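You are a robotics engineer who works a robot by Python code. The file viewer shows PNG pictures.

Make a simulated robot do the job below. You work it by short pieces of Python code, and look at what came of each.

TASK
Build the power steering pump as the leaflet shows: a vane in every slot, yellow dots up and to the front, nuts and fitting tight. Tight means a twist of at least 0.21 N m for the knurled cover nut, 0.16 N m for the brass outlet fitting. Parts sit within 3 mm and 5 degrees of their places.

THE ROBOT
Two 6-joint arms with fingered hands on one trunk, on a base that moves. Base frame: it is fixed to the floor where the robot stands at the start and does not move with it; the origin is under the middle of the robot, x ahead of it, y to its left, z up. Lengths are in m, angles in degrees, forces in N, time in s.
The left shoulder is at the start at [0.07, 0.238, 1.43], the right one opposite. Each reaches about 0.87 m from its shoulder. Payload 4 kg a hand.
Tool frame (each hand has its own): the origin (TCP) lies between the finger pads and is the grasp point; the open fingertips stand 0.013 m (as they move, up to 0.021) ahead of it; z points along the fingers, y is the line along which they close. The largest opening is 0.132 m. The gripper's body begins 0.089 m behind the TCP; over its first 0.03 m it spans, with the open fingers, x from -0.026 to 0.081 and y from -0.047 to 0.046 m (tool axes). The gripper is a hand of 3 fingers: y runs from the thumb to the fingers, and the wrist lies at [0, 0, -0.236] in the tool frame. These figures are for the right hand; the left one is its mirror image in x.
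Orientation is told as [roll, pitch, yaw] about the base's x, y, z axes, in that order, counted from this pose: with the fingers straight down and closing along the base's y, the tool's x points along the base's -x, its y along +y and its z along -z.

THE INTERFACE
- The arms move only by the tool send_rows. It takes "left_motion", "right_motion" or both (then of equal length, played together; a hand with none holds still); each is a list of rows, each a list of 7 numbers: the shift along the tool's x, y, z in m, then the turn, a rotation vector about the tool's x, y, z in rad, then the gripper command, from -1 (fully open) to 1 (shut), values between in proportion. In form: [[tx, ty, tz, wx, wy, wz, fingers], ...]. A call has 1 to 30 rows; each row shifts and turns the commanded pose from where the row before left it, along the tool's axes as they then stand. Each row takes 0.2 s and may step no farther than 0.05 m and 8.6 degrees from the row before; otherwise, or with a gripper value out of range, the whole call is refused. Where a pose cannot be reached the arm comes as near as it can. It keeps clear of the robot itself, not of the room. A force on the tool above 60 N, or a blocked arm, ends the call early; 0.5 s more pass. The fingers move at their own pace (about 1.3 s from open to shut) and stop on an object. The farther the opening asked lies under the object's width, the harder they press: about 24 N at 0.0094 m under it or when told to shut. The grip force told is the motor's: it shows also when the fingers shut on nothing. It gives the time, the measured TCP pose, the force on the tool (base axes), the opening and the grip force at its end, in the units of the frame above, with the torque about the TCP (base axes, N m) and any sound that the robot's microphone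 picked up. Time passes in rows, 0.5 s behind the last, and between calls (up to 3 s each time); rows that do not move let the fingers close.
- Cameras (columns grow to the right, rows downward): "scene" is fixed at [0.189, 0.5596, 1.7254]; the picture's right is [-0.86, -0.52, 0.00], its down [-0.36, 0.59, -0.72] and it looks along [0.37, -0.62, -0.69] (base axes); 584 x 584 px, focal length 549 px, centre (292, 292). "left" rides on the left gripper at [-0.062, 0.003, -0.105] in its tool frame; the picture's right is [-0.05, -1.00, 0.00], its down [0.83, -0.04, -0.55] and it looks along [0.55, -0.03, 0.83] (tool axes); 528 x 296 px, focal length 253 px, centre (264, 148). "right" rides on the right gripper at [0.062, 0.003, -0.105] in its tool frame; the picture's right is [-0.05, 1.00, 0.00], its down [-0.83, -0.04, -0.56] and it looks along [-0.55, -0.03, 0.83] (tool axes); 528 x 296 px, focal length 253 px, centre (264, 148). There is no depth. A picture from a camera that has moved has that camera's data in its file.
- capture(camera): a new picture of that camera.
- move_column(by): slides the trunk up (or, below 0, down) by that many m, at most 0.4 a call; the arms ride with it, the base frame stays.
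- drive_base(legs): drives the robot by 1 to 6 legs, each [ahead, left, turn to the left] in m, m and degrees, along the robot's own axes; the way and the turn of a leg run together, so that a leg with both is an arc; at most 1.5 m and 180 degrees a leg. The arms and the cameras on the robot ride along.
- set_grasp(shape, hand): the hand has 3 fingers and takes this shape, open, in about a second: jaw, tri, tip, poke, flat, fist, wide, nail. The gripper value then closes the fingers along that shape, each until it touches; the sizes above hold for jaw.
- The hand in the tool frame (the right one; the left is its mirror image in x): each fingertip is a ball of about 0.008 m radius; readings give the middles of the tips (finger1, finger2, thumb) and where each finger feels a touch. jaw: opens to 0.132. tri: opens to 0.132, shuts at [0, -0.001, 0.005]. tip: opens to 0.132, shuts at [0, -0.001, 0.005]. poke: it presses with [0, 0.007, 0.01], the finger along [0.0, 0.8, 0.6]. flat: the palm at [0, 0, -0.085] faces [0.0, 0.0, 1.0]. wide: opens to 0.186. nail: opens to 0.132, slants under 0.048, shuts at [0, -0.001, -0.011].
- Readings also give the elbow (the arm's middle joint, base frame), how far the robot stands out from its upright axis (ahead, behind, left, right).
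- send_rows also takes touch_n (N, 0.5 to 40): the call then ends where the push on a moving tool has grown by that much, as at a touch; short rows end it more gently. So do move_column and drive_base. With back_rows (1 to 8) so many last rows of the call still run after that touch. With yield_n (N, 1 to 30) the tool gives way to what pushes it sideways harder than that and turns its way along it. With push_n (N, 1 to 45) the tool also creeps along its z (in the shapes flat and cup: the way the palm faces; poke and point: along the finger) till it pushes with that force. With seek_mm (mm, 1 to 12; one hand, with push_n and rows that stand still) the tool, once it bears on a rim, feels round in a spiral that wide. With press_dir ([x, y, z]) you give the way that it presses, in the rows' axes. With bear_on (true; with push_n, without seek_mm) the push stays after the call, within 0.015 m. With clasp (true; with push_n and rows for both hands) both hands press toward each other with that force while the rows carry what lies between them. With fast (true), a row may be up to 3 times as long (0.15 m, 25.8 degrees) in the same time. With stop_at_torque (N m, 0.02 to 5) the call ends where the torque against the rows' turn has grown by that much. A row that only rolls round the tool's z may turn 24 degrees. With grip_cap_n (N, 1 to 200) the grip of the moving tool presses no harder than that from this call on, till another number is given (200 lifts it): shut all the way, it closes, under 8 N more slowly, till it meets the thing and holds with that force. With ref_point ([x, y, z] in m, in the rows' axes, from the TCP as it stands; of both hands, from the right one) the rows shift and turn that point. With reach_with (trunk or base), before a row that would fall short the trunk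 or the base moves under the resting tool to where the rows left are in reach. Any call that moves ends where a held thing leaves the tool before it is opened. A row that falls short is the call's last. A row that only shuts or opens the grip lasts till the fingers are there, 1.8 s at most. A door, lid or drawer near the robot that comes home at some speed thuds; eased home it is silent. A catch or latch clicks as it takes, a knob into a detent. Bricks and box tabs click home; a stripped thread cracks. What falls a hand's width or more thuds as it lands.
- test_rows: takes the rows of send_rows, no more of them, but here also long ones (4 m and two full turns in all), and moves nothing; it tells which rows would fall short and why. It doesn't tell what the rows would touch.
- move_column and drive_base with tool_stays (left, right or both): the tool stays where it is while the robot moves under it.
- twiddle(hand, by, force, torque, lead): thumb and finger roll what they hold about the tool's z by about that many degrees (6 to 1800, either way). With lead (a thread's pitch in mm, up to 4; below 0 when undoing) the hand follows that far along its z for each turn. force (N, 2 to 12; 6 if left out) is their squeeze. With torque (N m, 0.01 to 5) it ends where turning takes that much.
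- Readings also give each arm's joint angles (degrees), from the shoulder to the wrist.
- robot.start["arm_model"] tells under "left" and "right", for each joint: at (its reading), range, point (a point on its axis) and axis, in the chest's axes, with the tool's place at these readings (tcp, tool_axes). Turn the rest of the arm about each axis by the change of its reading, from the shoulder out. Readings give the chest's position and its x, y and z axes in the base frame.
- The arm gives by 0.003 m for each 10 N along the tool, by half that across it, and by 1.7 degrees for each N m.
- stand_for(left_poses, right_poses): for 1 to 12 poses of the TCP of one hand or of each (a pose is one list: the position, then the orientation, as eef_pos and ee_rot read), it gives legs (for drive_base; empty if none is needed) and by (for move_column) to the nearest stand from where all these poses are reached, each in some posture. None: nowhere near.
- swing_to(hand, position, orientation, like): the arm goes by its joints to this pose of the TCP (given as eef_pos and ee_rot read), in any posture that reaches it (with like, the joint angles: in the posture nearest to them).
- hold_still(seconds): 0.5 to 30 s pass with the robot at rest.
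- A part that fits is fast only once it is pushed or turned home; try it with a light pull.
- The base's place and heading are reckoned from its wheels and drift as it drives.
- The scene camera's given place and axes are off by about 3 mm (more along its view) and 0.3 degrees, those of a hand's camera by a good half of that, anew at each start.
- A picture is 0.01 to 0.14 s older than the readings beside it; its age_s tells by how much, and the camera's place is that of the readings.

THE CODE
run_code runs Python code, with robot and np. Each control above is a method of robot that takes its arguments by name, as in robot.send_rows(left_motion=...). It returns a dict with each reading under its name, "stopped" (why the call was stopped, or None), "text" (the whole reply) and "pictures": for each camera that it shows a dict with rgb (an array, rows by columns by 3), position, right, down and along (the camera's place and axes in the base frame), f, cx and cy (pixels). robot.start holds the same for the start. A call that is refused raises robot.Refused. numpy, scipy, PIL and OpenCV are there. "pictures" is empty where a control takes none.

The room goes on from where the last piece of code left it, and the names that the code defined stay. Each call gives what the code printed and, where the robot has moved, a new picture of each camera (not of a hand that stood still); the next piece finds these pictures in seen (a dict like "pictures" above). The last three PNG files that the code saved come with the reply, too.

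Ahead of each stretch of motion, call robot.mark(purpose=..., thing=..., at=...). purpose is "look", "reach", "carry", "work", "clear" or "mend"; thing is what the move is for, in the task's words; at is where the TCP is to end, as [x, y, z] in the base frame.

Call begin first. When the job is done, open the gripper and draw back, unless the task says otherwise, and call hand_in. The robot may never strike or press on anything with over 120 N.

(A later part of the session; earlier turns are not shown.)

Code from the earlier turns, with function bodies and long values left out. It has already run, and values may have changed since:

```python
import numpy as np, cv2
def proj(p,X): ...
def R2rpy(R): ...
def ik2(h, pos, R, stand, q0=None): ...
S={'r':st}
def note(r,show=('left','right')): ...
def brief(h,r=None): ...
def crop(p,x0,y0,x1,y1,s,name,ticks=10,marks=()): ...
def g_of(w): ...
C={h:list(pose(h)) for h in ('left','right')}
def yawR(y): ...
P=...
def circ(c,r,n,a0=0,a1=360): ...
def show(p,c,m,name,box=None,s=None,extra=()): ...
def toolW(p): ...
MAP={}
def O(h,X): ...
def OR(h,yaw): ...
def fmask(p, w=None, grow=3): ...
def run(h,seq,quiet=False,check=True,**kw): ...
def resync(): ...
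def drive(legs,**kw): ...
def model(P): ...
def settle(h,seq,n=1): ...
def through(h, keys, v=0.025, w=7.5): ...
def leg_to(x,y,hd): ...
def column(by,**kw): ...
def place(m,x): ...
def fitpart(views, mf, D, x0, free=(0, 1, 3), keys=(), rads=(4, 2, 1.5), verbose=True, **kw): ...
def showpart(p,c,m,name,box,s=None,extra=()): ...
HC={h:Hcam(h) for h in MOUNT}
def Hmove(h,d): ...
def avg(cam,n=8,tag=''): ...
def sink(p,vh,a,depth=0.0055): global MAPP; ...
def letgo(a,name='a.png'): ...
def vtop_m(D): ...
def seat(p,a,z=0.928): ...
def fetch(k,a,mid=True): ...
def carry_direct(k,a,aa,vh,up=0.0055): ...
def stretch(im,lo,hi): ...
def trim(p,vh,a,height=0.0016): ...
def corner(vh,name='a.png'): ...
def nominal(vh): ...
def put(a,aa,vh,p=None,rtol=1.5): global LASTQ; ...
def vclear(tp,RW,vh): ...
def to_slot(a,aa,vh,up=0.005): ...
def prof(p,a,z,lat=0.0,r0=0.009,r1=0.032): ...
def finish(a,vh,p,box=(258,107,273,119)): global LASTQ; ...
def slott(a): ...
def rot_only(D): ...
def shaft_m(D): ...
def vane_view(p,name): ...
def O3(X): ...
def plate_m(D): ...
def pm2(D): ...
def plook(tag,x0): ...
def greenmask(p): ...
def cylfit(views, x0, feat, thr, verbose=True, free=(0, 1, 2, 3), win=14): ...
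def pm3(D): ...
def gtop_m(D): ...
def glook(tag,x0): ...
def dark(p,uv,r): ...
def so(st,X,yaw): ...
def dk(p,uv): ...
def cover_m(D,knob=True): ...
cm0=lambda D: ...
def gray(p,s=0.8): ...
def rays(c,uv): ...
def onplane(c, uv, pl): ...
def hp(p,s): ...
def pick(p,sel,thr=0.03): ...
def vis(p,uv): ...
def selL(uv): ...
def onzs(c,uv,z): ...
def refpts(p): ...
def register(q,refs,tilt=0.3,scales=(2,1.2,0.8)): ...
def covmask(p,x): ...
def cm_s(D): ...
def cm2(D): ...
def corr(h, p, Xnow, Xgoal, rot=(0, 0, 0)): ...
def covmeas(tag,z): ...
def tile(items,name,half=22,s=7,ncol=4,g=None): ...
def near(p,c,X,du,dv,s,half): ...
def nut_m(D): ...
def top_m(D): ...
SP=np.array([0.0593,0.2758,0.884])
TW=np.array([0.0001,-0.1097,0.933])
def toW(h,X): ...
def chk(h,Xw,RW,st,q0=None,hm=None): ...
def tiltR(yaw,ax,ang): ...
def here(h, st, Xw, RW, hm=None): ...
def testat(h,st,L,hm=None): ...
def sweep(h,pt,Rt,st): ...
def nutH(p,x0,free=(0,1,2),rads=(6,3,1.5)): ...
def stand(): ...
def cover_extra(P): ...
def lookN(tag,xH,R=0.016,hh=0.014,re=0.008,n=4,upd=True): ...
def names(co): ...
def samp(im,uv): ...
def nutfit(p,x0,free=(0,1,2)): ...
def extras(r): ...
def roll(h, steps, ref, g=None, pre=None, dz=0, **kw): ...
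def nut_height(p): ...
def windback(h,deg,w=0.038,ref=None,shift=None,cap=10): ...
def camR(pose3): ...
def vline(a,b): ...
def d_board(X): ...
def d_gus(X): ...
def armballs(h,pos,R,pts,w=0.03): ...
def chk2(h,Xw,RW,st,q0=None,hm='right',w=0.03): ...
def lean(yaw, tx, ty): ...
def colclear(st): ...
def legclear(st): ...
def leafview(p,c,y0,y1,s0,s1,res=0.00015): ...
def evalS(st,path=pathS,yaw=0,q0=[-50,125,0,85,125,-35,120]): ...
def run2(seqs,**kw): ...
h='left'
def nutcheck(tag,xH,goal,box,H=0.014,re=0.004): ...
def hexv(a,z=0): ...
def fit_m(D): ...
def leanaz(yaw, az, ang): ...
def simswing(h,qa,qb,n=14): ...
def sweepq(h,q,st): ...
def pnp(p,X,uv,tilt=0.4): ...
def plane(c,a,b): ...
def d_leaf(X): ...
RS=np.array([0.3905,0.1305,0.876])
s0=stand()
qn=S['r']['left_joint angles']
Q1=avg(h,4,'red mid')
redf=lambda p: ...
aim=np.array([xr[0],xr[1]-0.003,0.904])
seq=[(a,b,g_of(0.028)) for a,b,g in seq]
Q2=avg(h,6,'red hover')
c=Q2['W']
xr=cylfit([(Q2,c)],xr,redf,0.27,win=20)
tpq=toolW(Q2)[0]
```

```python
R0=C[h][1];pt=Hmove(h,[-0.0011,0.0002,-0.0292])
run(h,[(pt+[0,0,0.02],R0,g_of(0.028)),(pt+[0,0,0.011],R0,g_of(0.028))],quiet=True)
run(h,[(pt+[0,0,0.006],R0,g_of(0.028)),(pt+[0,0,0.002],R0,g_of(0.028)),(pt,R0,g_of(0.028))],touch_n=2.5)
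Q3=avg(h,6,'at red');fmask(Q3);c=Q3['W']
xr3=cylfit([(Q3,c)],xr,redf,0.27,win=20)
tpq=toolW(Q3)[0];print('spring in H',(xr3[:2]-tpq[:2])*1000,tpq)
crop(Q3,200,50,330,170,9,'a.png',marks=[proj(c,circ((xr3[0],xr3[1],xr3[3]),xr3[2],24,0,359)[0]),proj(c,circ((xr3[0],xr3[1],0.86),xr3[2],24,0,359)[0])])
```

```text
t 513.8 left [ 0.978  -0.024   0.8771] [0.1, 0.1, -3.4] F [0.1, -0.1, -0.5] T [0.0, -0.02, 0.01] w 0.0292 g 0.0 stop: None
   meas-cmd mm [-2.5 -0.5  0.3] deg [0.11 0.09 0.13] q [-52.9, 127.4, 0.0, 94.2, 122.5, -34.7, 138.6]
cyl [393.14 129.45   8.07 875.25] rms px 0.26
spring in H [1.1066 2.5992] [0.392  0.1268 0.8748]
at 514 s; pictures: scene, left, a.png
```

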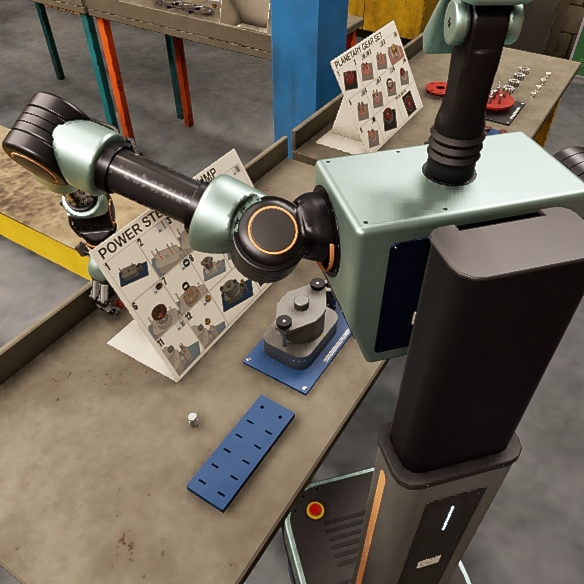

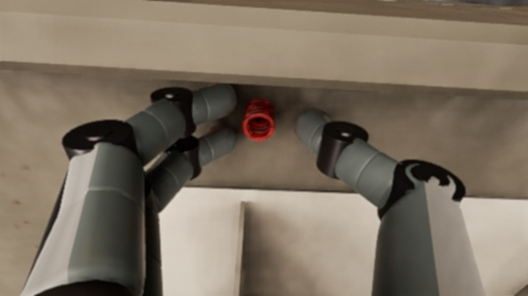

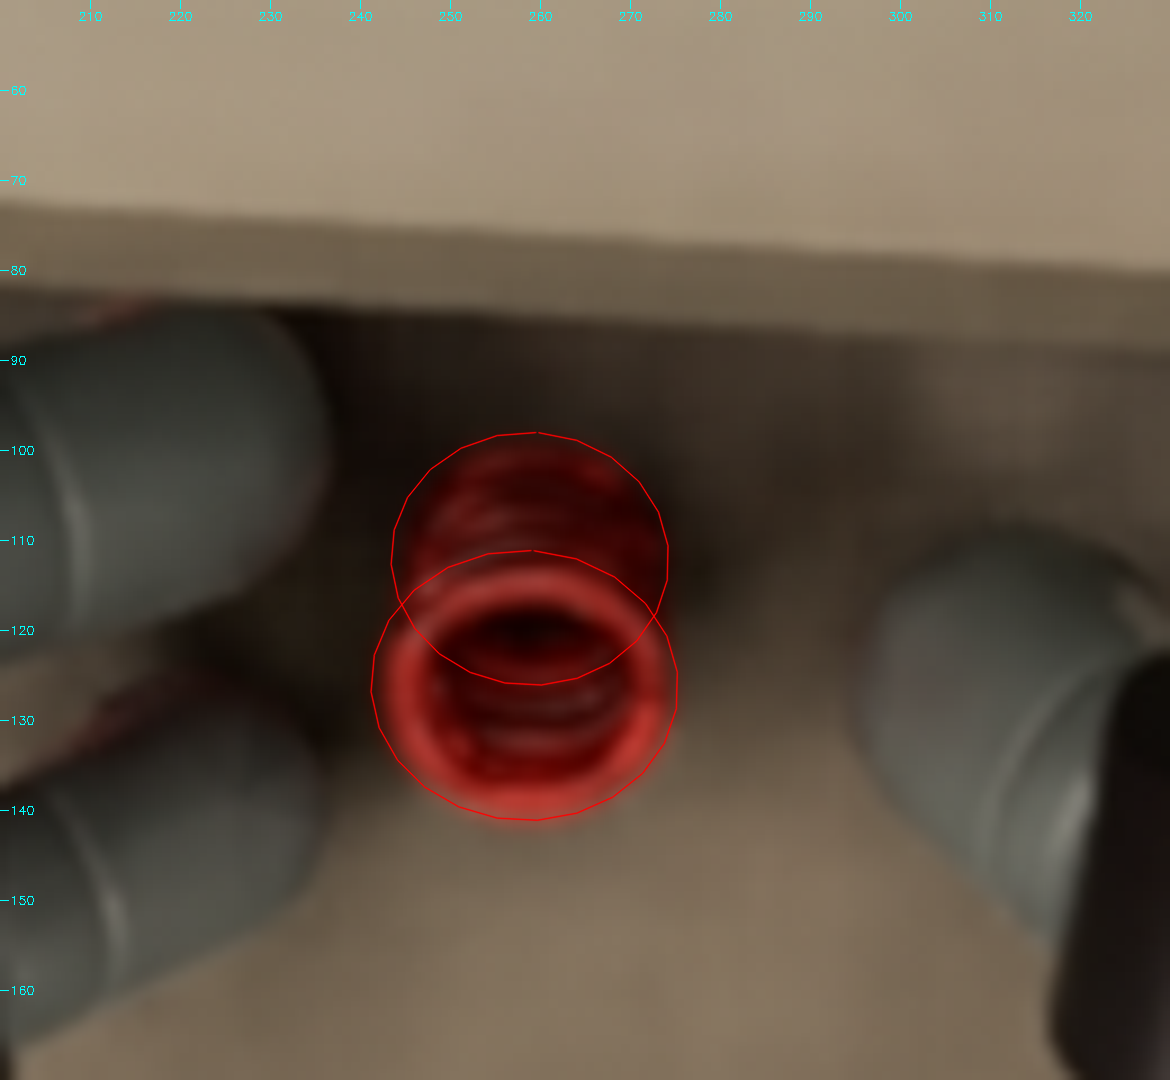

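```python
DR=dict(R=0.0072,r=0.005)
def red_m(D): return {'out':(*circ((0,0,0),D['R'],32),-1,(1,0,0)),'in':(*circ((0,0,0),D['r'],24),1,(1,0,0))}
xq=fitpart([(Q3,HC[h])],red_m,DR,[0.0008,0.0026,0.0,0],free=(0,1),keys=('R','r'),rads=(2,1.5),thr=0.03,usemask=False)
pt=Hmove(h,[0.0006,-0.0002,0])
run(h,[(pt,R0,g_of(0.02)),(pt,R0,g_of(0.016)),(pt,R0,1.0),(pt,R0,1.0),(pt,R0,1.0)],grip_cap_n=4)
print(S['r'][h+'_fingertips'],S['r'].get(h+'_touch'))
Q4=avg(h,6,'red gripped')
xq=fitpart([(Q4,HC[h])],red_m,DR,[0.0,0.003,0.0,0],free=(0,1),rads=(4,2,1.5),thr=0.03,usemask=False)
showpart(Q4,HC[h],place(red_m(DR),xq),'a.png',(200,60,330,170))
```

```text
part [0.35 2.4  0.  ] [0. 0. 0.] n 55 med px 0.24 sd [0.03 0.03 0.03 0.03] {'R': 7.6, 'r': 5.68}
t 516.8 left [ 0.978  -0.0241  0.8773] [0.1, 0.1, -3.4] F [0.5, -0.8, 0.2] T [0.01, -0.03, 0.01] w 0.0041 g 3.6 stop: None
   meas-cmd mm [-3.1 -0.4  0.5] deg [0.11 0.09 0.13] q [-52.8, 127.4, 0.0, 94.2, 122.4, -34.7, 138.6]
[[-0.012, 0.012, 0.0057], [0.0117, 0.0099, 0.0043], [-0.0002, -0.0114, 0.0039]] [[-0.0065, 0.0083, 0.0054], [0.0066, 0.0064, 0.0054], [-0.0015, -0.0037, 0.0038]]
part [0.58 2.84 0.  ] [0. 0. 0.] n 53 med px 0.18 sd [0.03 0.04] {}
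at 517 s; pictures: scene, left, a.png
```

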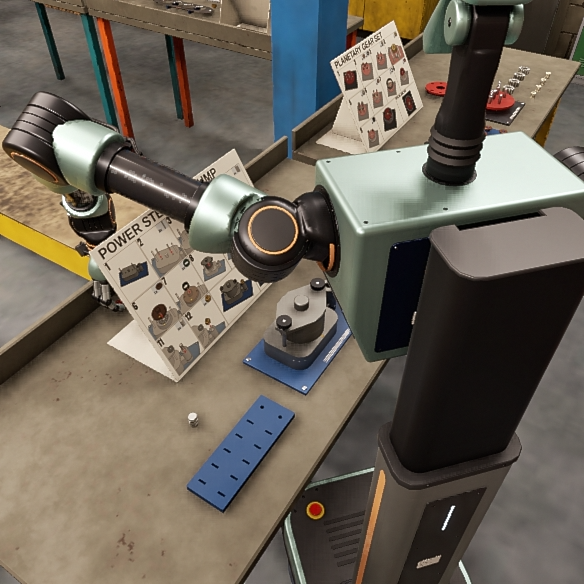

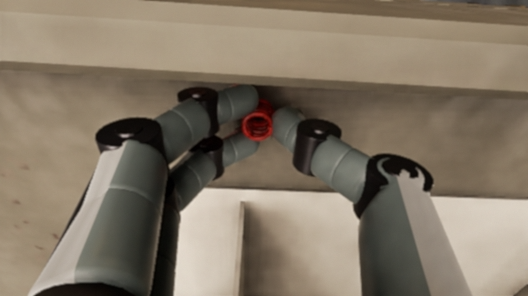

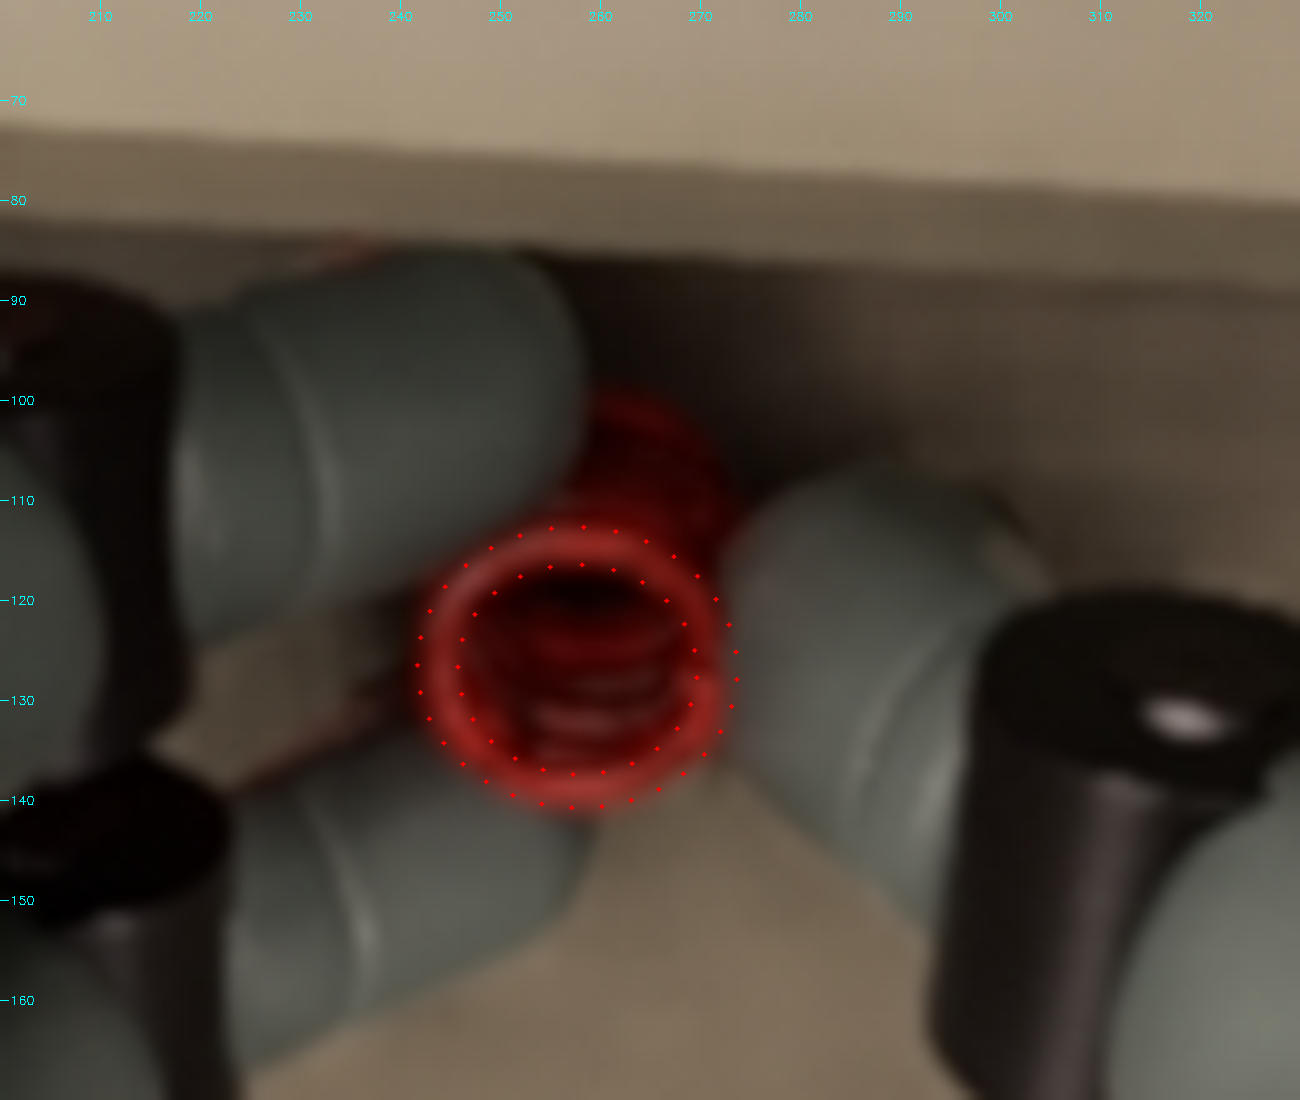

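```python
robot.mark(purpose='carry',thing='red spring',at=list(map(float,O(h,TW+[0,0,0.014]))))
p0=C[h][0].copy()
run(h,[(p0+[0,0,dz],R0,1.0) for dz in (0.004,0.012,0.026,0.046,0.068,0.088,0.10,0.104)])
Q5=avg(h,6,'red held')
xq=fitpart([(Q5,HC[h])],red_m,DR,xq,free=(0,1),rads=(4,2,1.5),thr=0.03,usemask=False)
showpart(Q5,HC[h],place(red_m(DR),xq),'a.png',(200,60,330,170));print(S['r'][h+'_fingertips'],S['r'].get(h+'_touch'))
```

```text
t 518.7 left [ 0.9784 -0.0255  0.9812] [0.1, 0.1, -3.4] F [-0.1, 1.0, 0.3] T [0.0, 0.01, -0.05] w 0.0042 g 3.2 stop: None
   meas-cmd mm [-2.7 -1.8  0.4] deg [0.11 0.09 0.13] q [-29.7, 117.9, 0.0, 100.3, 111.9, -55.9, 143.6]
part [0.82 2.89 0.  ] [0. 0. 0.] n 39 med px 0.32 sd [0.04 0.04] {}
[[-0.012, 0.012, 0.0057], [0.0117, 0.0099, 0.0043], [-0.0002, -0.0114, 0.0039]] [[-0.0074, 0.0088, 0.0063], [0.0058, 0.0063, 0.005], [-0.0003, -0.0039, 0.0037]]
at 519 s; pictures: scene, left, a.png
```

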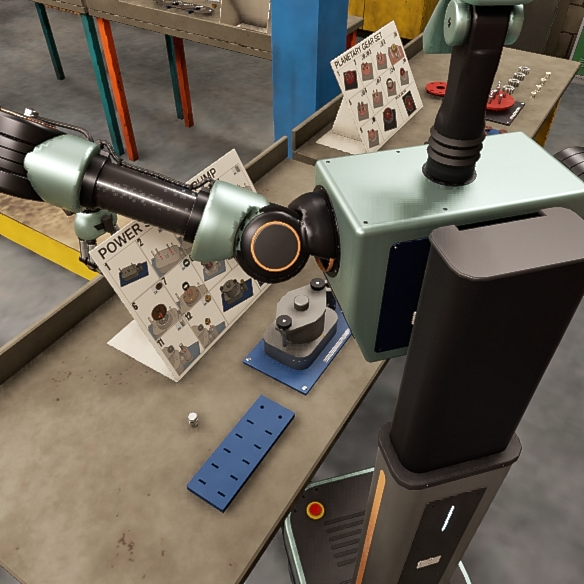

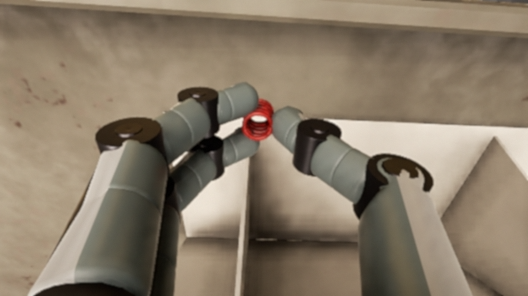

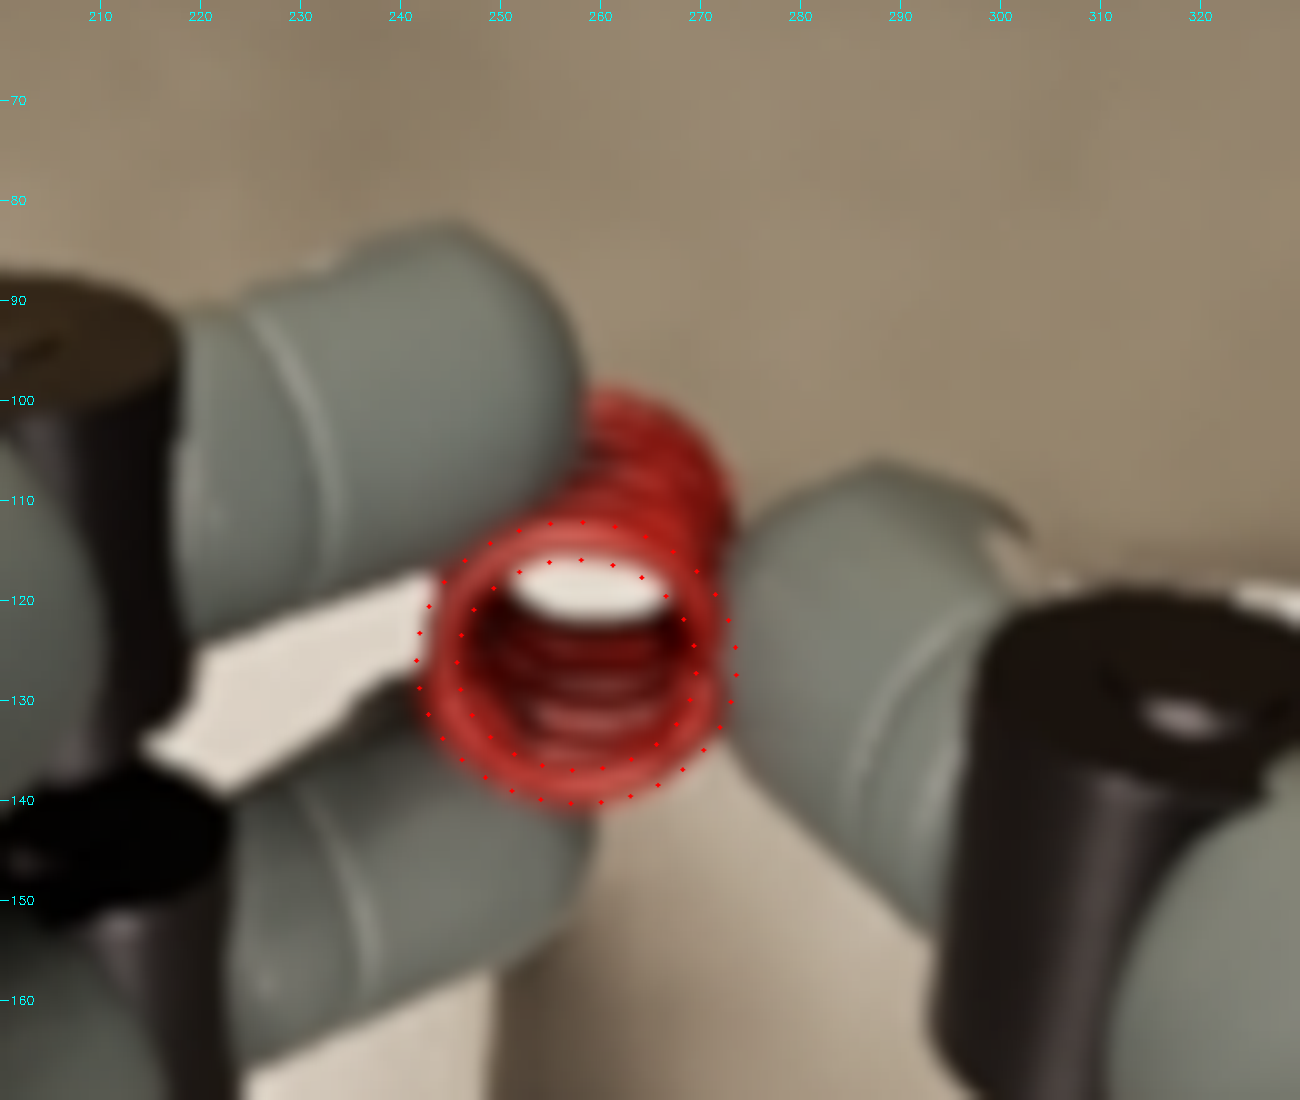

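```python
res=[]
pathT=[TW+[0,0,0.05],SP+[0,0,-0.002],TW+[0,0,0.013],SP+[0,0,0.06],np.array([0.04,0.15,1.0]),np.array([0.02,0.0,1.015]),np.array([0.005,-0.08,1.012])]
for hd in (0,-5,-10,-15,-20,-25,-30):
  for bx in (0.08,0.11,0.14,0.17,0.20):
    for by in np.arange(-0.50,-0.22,0.03):
        st=(bx,by,hd,1.484);o=[]
        if legclear(st)<40: continue
        for X in pathT:
            q,e,mg,dl,db,dg=chk2('left',X,yawR(hd-60),st);o.append((e,mg,dl,q[3],q[5],q[1]))
            if e>1 or mg<2: break
        else:
            o=np.array(o);res.append((min(o[:,1].min(),(o[:,3].min()-20)/2,(-o[:,4].max()-45)/2),st,o[:,1].round(0),o[:,3].round(0),o[:,4].round(0),o[:,5].round(0),round(legclear(st))))
res.sort(key=lambda r:-r[0])
for r in res[:8]: print(round(r[0],1),np.round(r[1],3),*r[2:])
```

```text
7.7 [  0.14   -0.38  -20.      1.484] [11. 40. 17. 49. 35. 23.  9.] [114.  42. 108.  60.  96. 114. 118.] [-104.  -63.  -98.  -66.  -60.  -92. -106.] [12. 49. 11. 60. 76. 46. 23.] 51
7.1 [  0.08   -0.32  -25.      1.484] [10. 37. 17. 46. 41. 16.  7.] [104.  39.  99.  58.  92. 107. 109.] [-105.  -64.  -98.  -69.  -74.  -99. -108.] [10. 47.  9. 57. 63. 38. 18.] 144
6.9 [  0.08   -0.29  -30.      1.484] [11. 48. 17. 46. 33. 20.  8.] [106.  50. 101.  66.  96. 110. 111.] [-104.  -61.  -98.  -61.  -59.  -95. -107.] [13. 52. 11. 64. 77. 43. 21.] 171
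6.5 [  0.11   -0.32  -25.      1.484] [10. 49. 16. 49. 37. 18.  6.] [110.  51. 104.  67.  98. 113. 114.] [-105.  -63.  -99.  -64.  -64.  -97. -109.] [ 8. 50.  7. 62. 73. 40. 17.] 117
5.8 [  0.08   -0.26  -30.      1.484] [10. 52. 16. 46. 42. 14.  6.] [104.  56.  98.  71.  99. 109. 109.] [-105.  -63.  -99.  -63.  -69. -101. -109.] [ 7. 51.  6. 63. 68. 34. 14.] 186
5.8 [  0.11   -0.35  -20.      1.484] [ 9. 38. 16. 44. 38. 14.  6.] [108.  40. 102.  59.  93. 109. 112.] [-106.  -65.  -99.  -71.  -77. -101. -109.] [ 7. 46.  6. 54. 60. 35. 15.] 90
5.4 [  0.14   -0.35  -20.      1.484] [ 9. 49. 14. 48. 41. 16.  5.] [113.  51. 107.  67.  99. 115. 117.] [-106.  -64.  -99.  -67.  -68.  -99. -110.] [ 5. 49.  4. 59. 69. 37. 14.] 62
5.4 [  0.08   -0.29  -25.      1.484] [10. 45. 14. 45. 35. 12.  5.] [103.  47.  97.  64.  94. 107. 107.] [-105.  -66.  -99.  -70.  -80. -103. -110.] [ 4. 46.  4. 56. 58. 30. 11.] 157
at 519 s; pictures: none, as the robot has not moved
```

```python
column(0.212)
stV2=(0.09,-0.32,-25,1.484)
qn=ik2('left',*C['left'],stand(),S['r']['left_joint angles'])[0]
sweepq('left',qn,stV2);sweep('right',*C['right'],stV2)
pr=avg('right',2,'aisle');print(onzs(pr,np.array([(218,238),(160,250),(163,210.)]),0.0).round(2));crop(pr,0,0,528,296,2,'a.png',ticks=40)
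```

```text
chest [0.3162, -0.0566, 1.4814] [-0.928, 0.012] stop None
    left [ 0.9788 -0.0259  1.1931] [-2.3 -2.2  0.3]
    right [ 0.2197 -0.7375  0.9944] [-4.  -2.1 -1.3]
[[  0.317  -0.053 -46.      0.395   0.131   1.191   0.093   0.05    0.174]
 [  0.29   -0.075 -43.9     0.366   0.131   1.191   0.072   0.08    0.214]
 [  0.264  -0.099 -41.8     0.338   0.129   1.191   0.056   0.11    0.201]
 [  0.239  -0.124 -39.7     0.309   0.127   1.191   0.051   0.138   0.187]
 [  0.214  -0.149 -37.6     0.281   0.124   1.191   0.051   0.165   0.175]
 [  0.191  -0.176 -35.5     0.252   0.12    1.191   0.062   0.192   0.164]
 [  0.169  -0.203 -33.4     0.224   0.114   1.191   0.08    0.217   0.155]
 [  0.147  -0.231 -31.3     0.196   0.108   1.191   0.103   0.241   0.148]
 [  0.127  -0.26  -29.2     0.169   0.101   1.191   0.127   0.265   0.142]
 [  0.108  -0.29  -27.1     0.142   0.092   1.191   0.15    0.287   0.138]
 [  0.09   -0.32  -25.      0.115   0.083   1.191   0.172   0.308   0.135]]
[[  0.317  -0.053 -46.     -0.32   -0.63    0.994   0.592]
 [  0.29   -0.075 -43.9    -0.32   -0.656   0.994   0.609]
 [  0.264  -0.099 -41.8    -0.319  -0.682   0.994   0.626]
 [  0.239  -0.124 -39.7    -0.317  -0.708   0.994   0.643]
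 [  0.214  -0.149 -37.6    -0.315  -0.733   0.994   0.659]
 [  0.191  -0.176 -35.5    -0.311  -0.759   0.994   0.676]
 [  0.169  -0.203 -33.4    -0.307  -0.784   0.994   0.692]
 [  0.147  -0.231 -31.3    -0.301  -0.809   0.994   0.709]
 [  0.127  -0.26  -29.2    -0.295  -0.834   0.994   0.725]
 [  0.108  -0.29  -27.1    -0.288  -0.859   0.994   0.741]
 [  0.09   -0.32  -25.     -0.28   -0.884   0.994   0.757]]
[[-0.82 -2.06  0.  ]
 [-1.33 -2.    0.  ]
 [-0.97 -1.62  0.  ]]
at 522 s; pictures: scene, right, left, a.png
```

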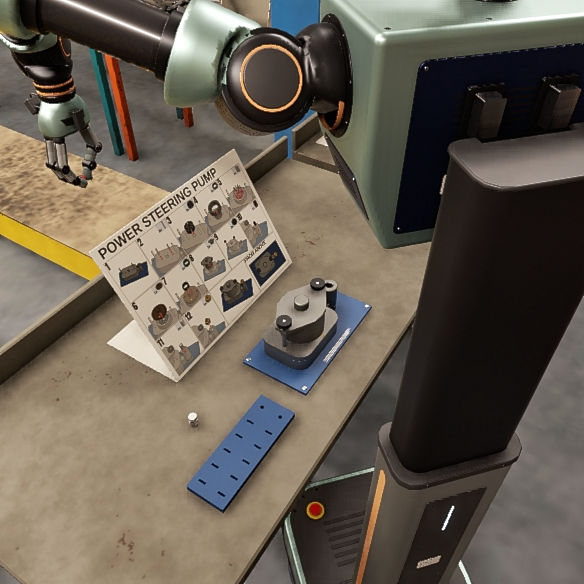

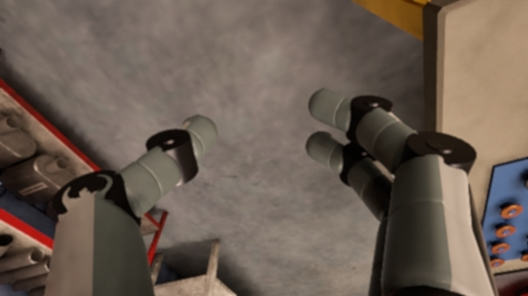

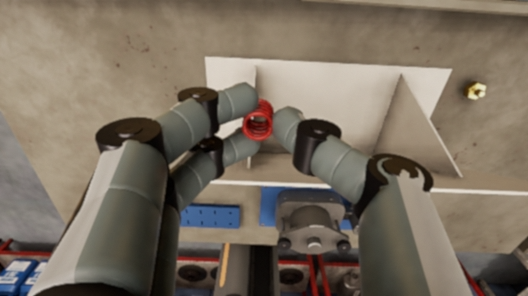

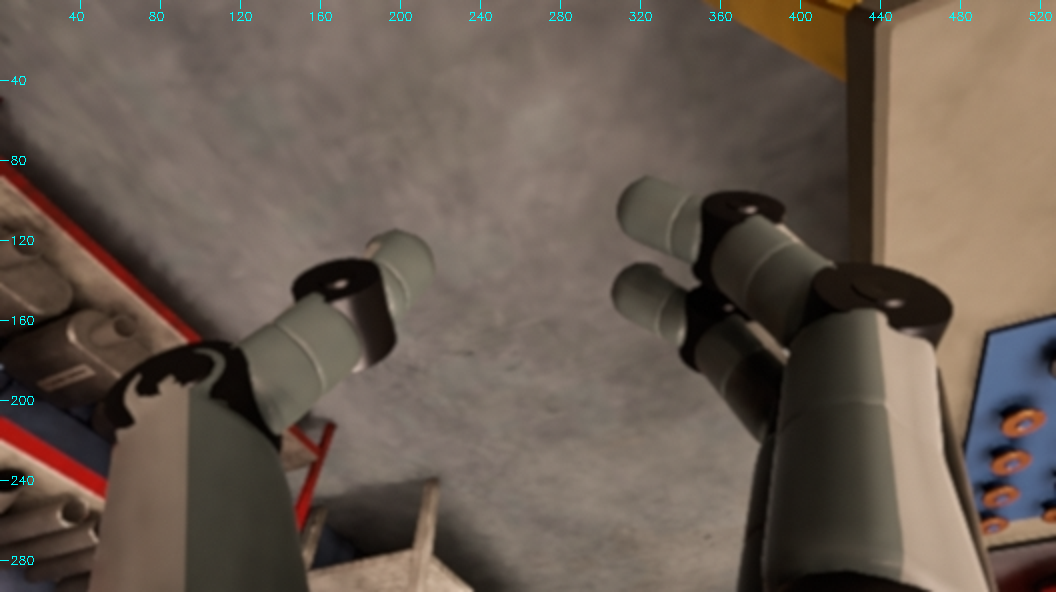

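```python
drive([leg_to(*stV2[:3])])
Q6=lookN('red carried',[0,0.003,0],R=0.008,hh=0.017,re=0.016)
show(Q6,Q6['W'],model(P),'a.png')
for X in ([0.015,-0.02,1.06],[0.01,-0.06,1.045],[0.005,-0.10,1.03]):
    q,e,mg,dl,db,dg=chk2('left',X,yawR(-90),stand(),hm='left');print(X,q.round(0),e,mg);simswing('left',S['r']['left_joint angles'],q,8)
```

```text
base [0.0753, -0.3335, -24.7] chest [0.0784, -0.3324, 1.4818] stop None
t 524.8 left [ 0.6851 -0.0647  1.194 ] [0.2, -0.1, 17.8] F [0.2, 0.2, -0.1] T [-0.01, 0.04, 0.01] w 0.0046 g 4.1 stop: None
t 524.8 right [ 0.236  -1.0016  0.9946] [-0.1, -4.4, -91.9] F [0.2, 0.1, 0.4] T [0.03, 0.0, -0.03] w 0.0446 g 0.0 stop: None
reloc [ 9.1846  0.005  -0.002   0.    ]
red carried n 147 med px 0.11 pos [ 159.75   90.15 1298.27] d [0.9 0.8 0.4] rot [-0.01 -0.02 -0.08] sd [0.78 0.53 0.4 ]
tool in W [ 105.71   66.38 1192.34] [ 0.18 -0.12 21.25] map -3.45 [ 575.59 -124.6     1.66]
[0.015, -0.02, 1.06] [  -3.   42.    0.  114.   43. -104.   37.] 0.0010190310685075255 10.703891829036479
[[  0.68   -0.063   1.196   0.074 185.954   1.182   0.101   0.068   0.   ]
 [  0.656  -0.043   1.172   1.946 193.664   1.157   0.076   0.086   0.033]
 [  0.636  -0.036   1.145   3.202 189.673   1.129   0.055   0.092   0.056]
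 [  0.619  -0.039   1.119   3.61  188.888   1.103   0.038   0.088   0.066]
 [  0.607  -0.054   1.096   3.281 182.      1.079   0.027   0.073   0.065]
 [  0.599  -0.077   1.077   2.399 175.955   1.061   0.021   0.049   0.053]
 [  0.594  -0.108   1.065   1.208 173.298   1.05    0.017   0.017   0.03 ]
 [  0.589  -0.145   1.062     nan 175.665   1.047   0.015  -0.02    0.   ]]
[0.01, -0.06, 1.045] [  -1.   29.    0.  113.   31. -110.   33.] 0.05464375969418848 5.280535112536626
[[  0.68   -0.063   1.196   0.074 185.954   1.182   0.101   0.068   0.   ]
 [  0.655  -0.039   1.166   1.87  191.027   1.151   0.074   0.09    0.042]
 [  0.634  -0.031   1.134   2.919 185.605   1.118   0.052   0.097   0.07 ]
 [  0.617  -0.039   1.102   3.057 182.022   1.086   0.036   0.088   0.084]
 [  0.605  -0.06    1.074   2.502 172.979   1.058   0.025   0.066   0.083]
 [  0.597  -0.093   1.054   1.578 166.267   1.039   0.019   0.032   0.068]
 [  0.59   -0.136   1.045   0.66  165.29    1.03    0.015  -0.011   0.04 ]
 [  0.582  -0.185   1.047     nan 172.511   1.032   0.01   -0.06    0.   ]]
[0.005, -0.1, 1.03] [   1.   17.    0.  111.   18. -112.   28.] 0.0019692252672398034 3.1236927569018036
[[  0.68   -0.063   1.196   0.074 185.954   1.182   0.101   0.068   0.   ]
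 [  0.656  -0.035   1.161   1.448 187.842   1.146   0.075   0.094   0.049]
 [  0.635  -0.027   1.122   2.055 180.579   1.106   0.053   0.101   0.084]
 [  0.618  -0.038   1.083   1.827 171.695   1.068   0.037   0.089   0.102]
 [  0.606  -0.067   1.051   1.146 160.821   1.036   0.027   0.06    0.102]
 [  0.597  -0.11    1.03    0.681 153.995   1.015   0.02    0.016   0.084]
 [  0.587  -0.164   1.023   0.662 155.75    1.008   0.014  -0.039   0.049]
 [  0.575  -0.225   1.032     nan 169.318   1.017   0.005  -0.1     0.   ]]
at 525 s; pictures: scene, right, left, a.png
```

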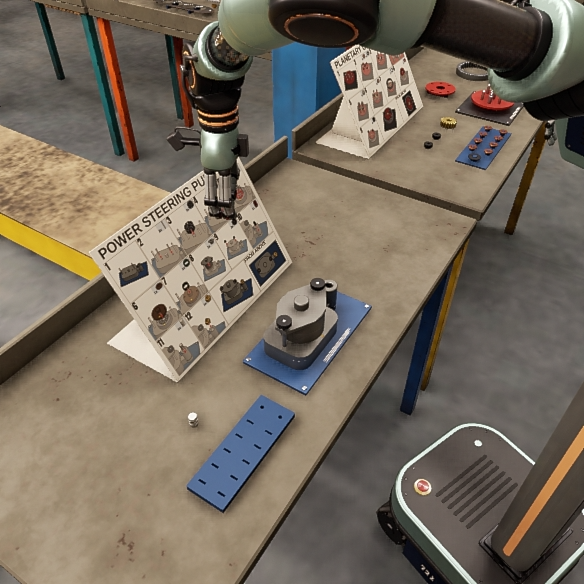

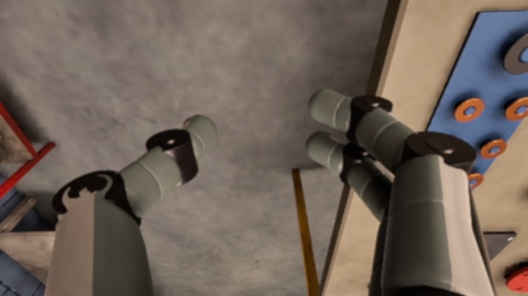

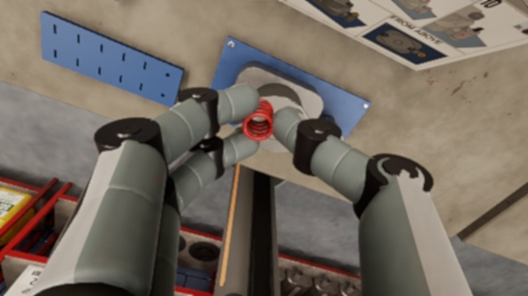

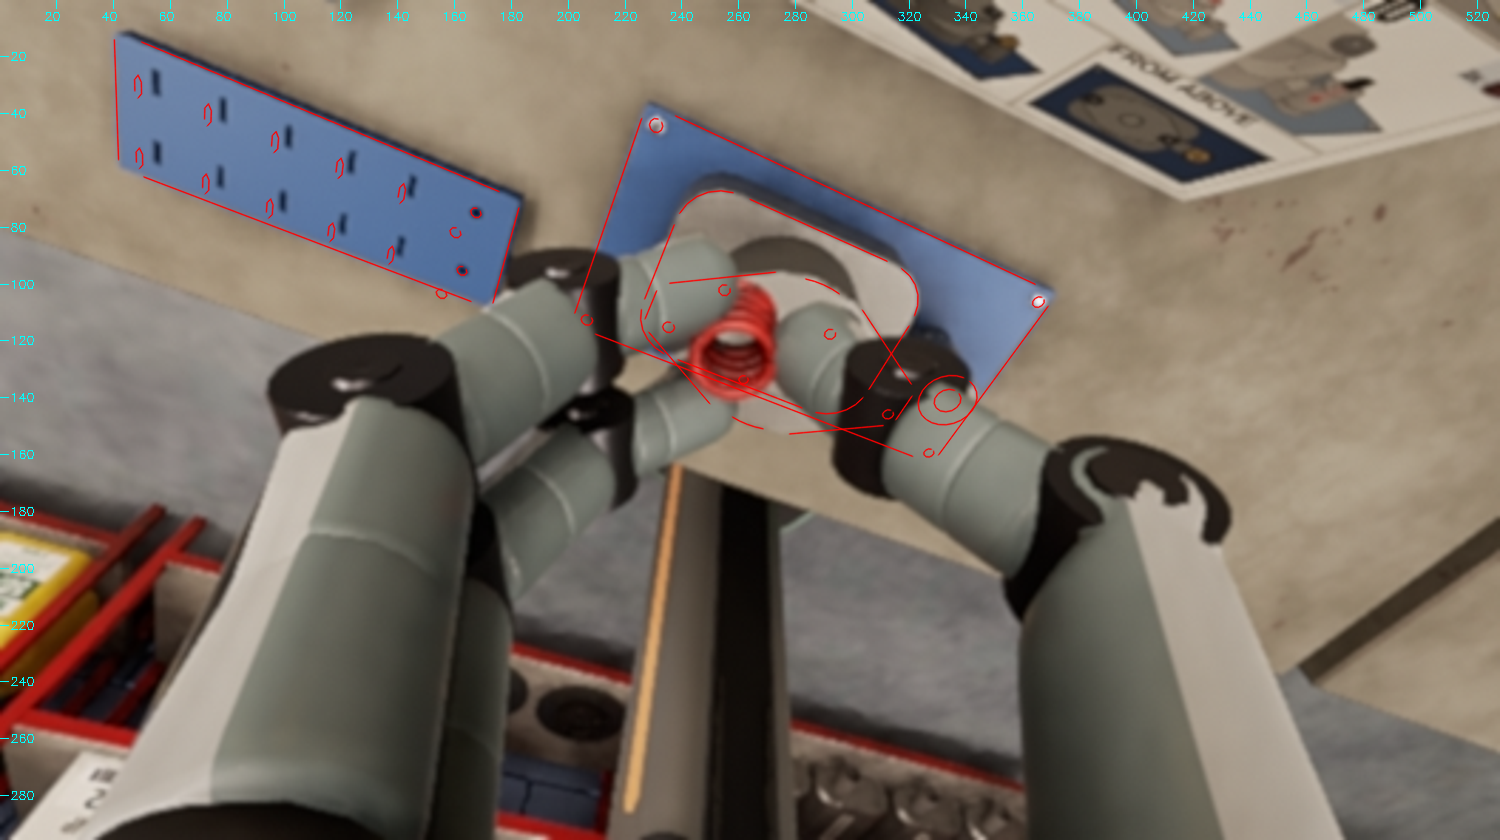

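```python
print([chk2('left',X,yawR(-90),stand(),hm='left')[:3] for X in (SP+[0,0,-0.003],TW+[0,0,0.013])])
Xe=[0.015,-0.02,1.06];q=chk2('left',Xe,yawR(-90),stand(),hm='left')[0]
r=note(robot.swing_to(hand='left',position=[float(a) for a in O(h,Xe)],orientation=[float(a) for a in R2rpy(OR(h,-90))],like=[float(a) for a in q]))
resync();brief('left');print(r['left_joint angles'],r['chest position'],extras(r))
Q7=lookN('red over pump',[0,0.003,0],R=0.008,hh=0.017,re=0.005,n=6)
show(Q7,Q7['W'],model(P),'a.png')
xq=fitpart([(Q7,HC[h])],red_m,DR,xq,free=(0,1),rads=(3,2,1.5),thr=0.03,usemask=False)
showpart(Q7,HC[h],place(red_m(DR),xq),'b.png',(215,80,305,155))
```

```text
[(array([  9.5467,  47.5543,   0.    ,  35.7589,  54.1864, -63.7838, -20.6257]), np.float64(0.009965293892784765), np.float64(33.7588544957735)), (array([ -1.4206,  11.2238,   0.    ,  99.8295,  11.3462, -98.3321,  23.1793]), np.float64(0.0007036043215802154), np.float64(16.667855318267982))]
Traceback (most recent call last):
  File "code241", line 3, in <module>
    r=note(robot.swing_to(hand='left',position=[float(a) for a in O(h,Xe)],orientation=[float(a) for a in R2rpy(OR(h,-90))],like=[float(a) for a in q]))
           ~~~~~~~~~~~~~~^^^^^^^^^^^^^^^^^^^^^^^^^^^^^^^^^^^^^^^^^^^^^^^^^^^^^^^^^^^^^^^^^^^^^^^^^^^^^^^^^^^^^^^^^^^^^^^^^^^^^^^^^^^^^^^^^^^^^^^^^^^^^^
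Refused: it found no way there; nothing moved
at 525 s; pictures: scene
```

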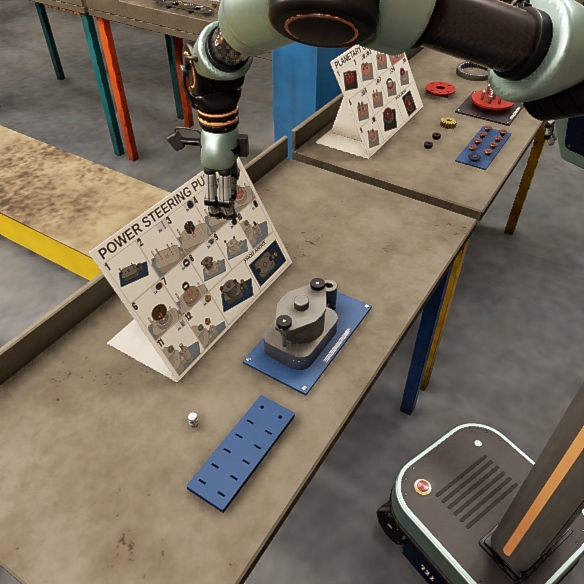

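```python
done=False
for Xe,yw in (([0.02,0.0,1.065],-90),([0.025,0.025,1.08],-90),([0.035,0.045,1.10],-90),([0.035,0.045,1.10],-45),([0.05,0.06,1.12],-30)):
    q,e,mg=chk2('left',Xe,yawR(yw),stand(),hm='left')[:3];print(Xe,q.round(0),round(e,1),round(mg))
    if e>1: continue
    try:
        r=note(robot.swing_to(hand='left',position=[float(a) for a in O(h,Xe)],orientation=[float(a) for a in R2rpy(OR(h,yw))],like=[float(a) for a in q]));done=True;break
    except robot.Refused as ex: print('refused',ex)
if done:
    resync();brief('left');print(r['left_joint angles'],r['chest position'],extras(r))
    Q7=lookN('red over pump',[0,0.003,0],R=0.008,hh=0.017,re=0.005,n=6)
    show(Q7,Q7['W'],model(P),'a.png')
    xq=fitpart([(Q7,HC[h])],red_m,DR,xq,free=(0,1),rads=(3,2,1.5),thr=0.03,usemask=False)
    showpart(Q7,HC[h],place(red_m(DR),xq),'b.png',(215,80,305,155))
```

```text
[0.02, 0.0, 1.065] [  -5.   48.    0.  113.   49. -100.   38.] 0.0 15
refused it found no way there; nothing moved
[0.025, 0.025, 1.08] [ -8.  58.   0. 113.  57. -95.  40.] 0.0 20
refused it found no way there; nothing moved
[0.035, 0.045, 1.1] [ -9.  67.   0. 111.  65. -90.  41.] 0.1 25
refused it found no way there; nothing moved
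[0.035, 0.045, 1.1] [ -9.  67.   0. 111.  65. -90.  86.] 0.0 25
refused it found no way there; nothing moved
[0.05, 0.06, 1.12] [ -8.  71.   0. 109.  70. -89.  99.] 0.0 26
t 527.1 left [ 0.6285 -0.0673  1.1219] [0.0, 0.3, -33.6] F [-0.1, -0.3, -0.5] T [0.03, 0.0, -0.02] w 0.0046 g 4.6 stop: None
[-9.8, 73.9, 0.0, 109.9, 71.5, -86.4, 100.3] [0.0809, -0.3318, 1.4827] []
reloc [9.1773 0.003  0.001  0.    ]
red over pump n 154 med px 0.18 pos [ 106.62   31.91 1225.09] d [ 1.1 -2.  -0.6] rot [ 0.36  0.34 -0.14] sd [0.27 0.26 0.19]
tool in W [  52.93   60.2  1120.1 ] [  0.14   0.78 -30.29] map -3.31 [ 572.18 -124.35    1.8 ]
part [0.57 3.14 0.  ] [0. 0. 0.] n 50 med px 0.34 sd [0.04 0.04] {}
at 527 s; pictures: scene, left, a.png, b.png
```

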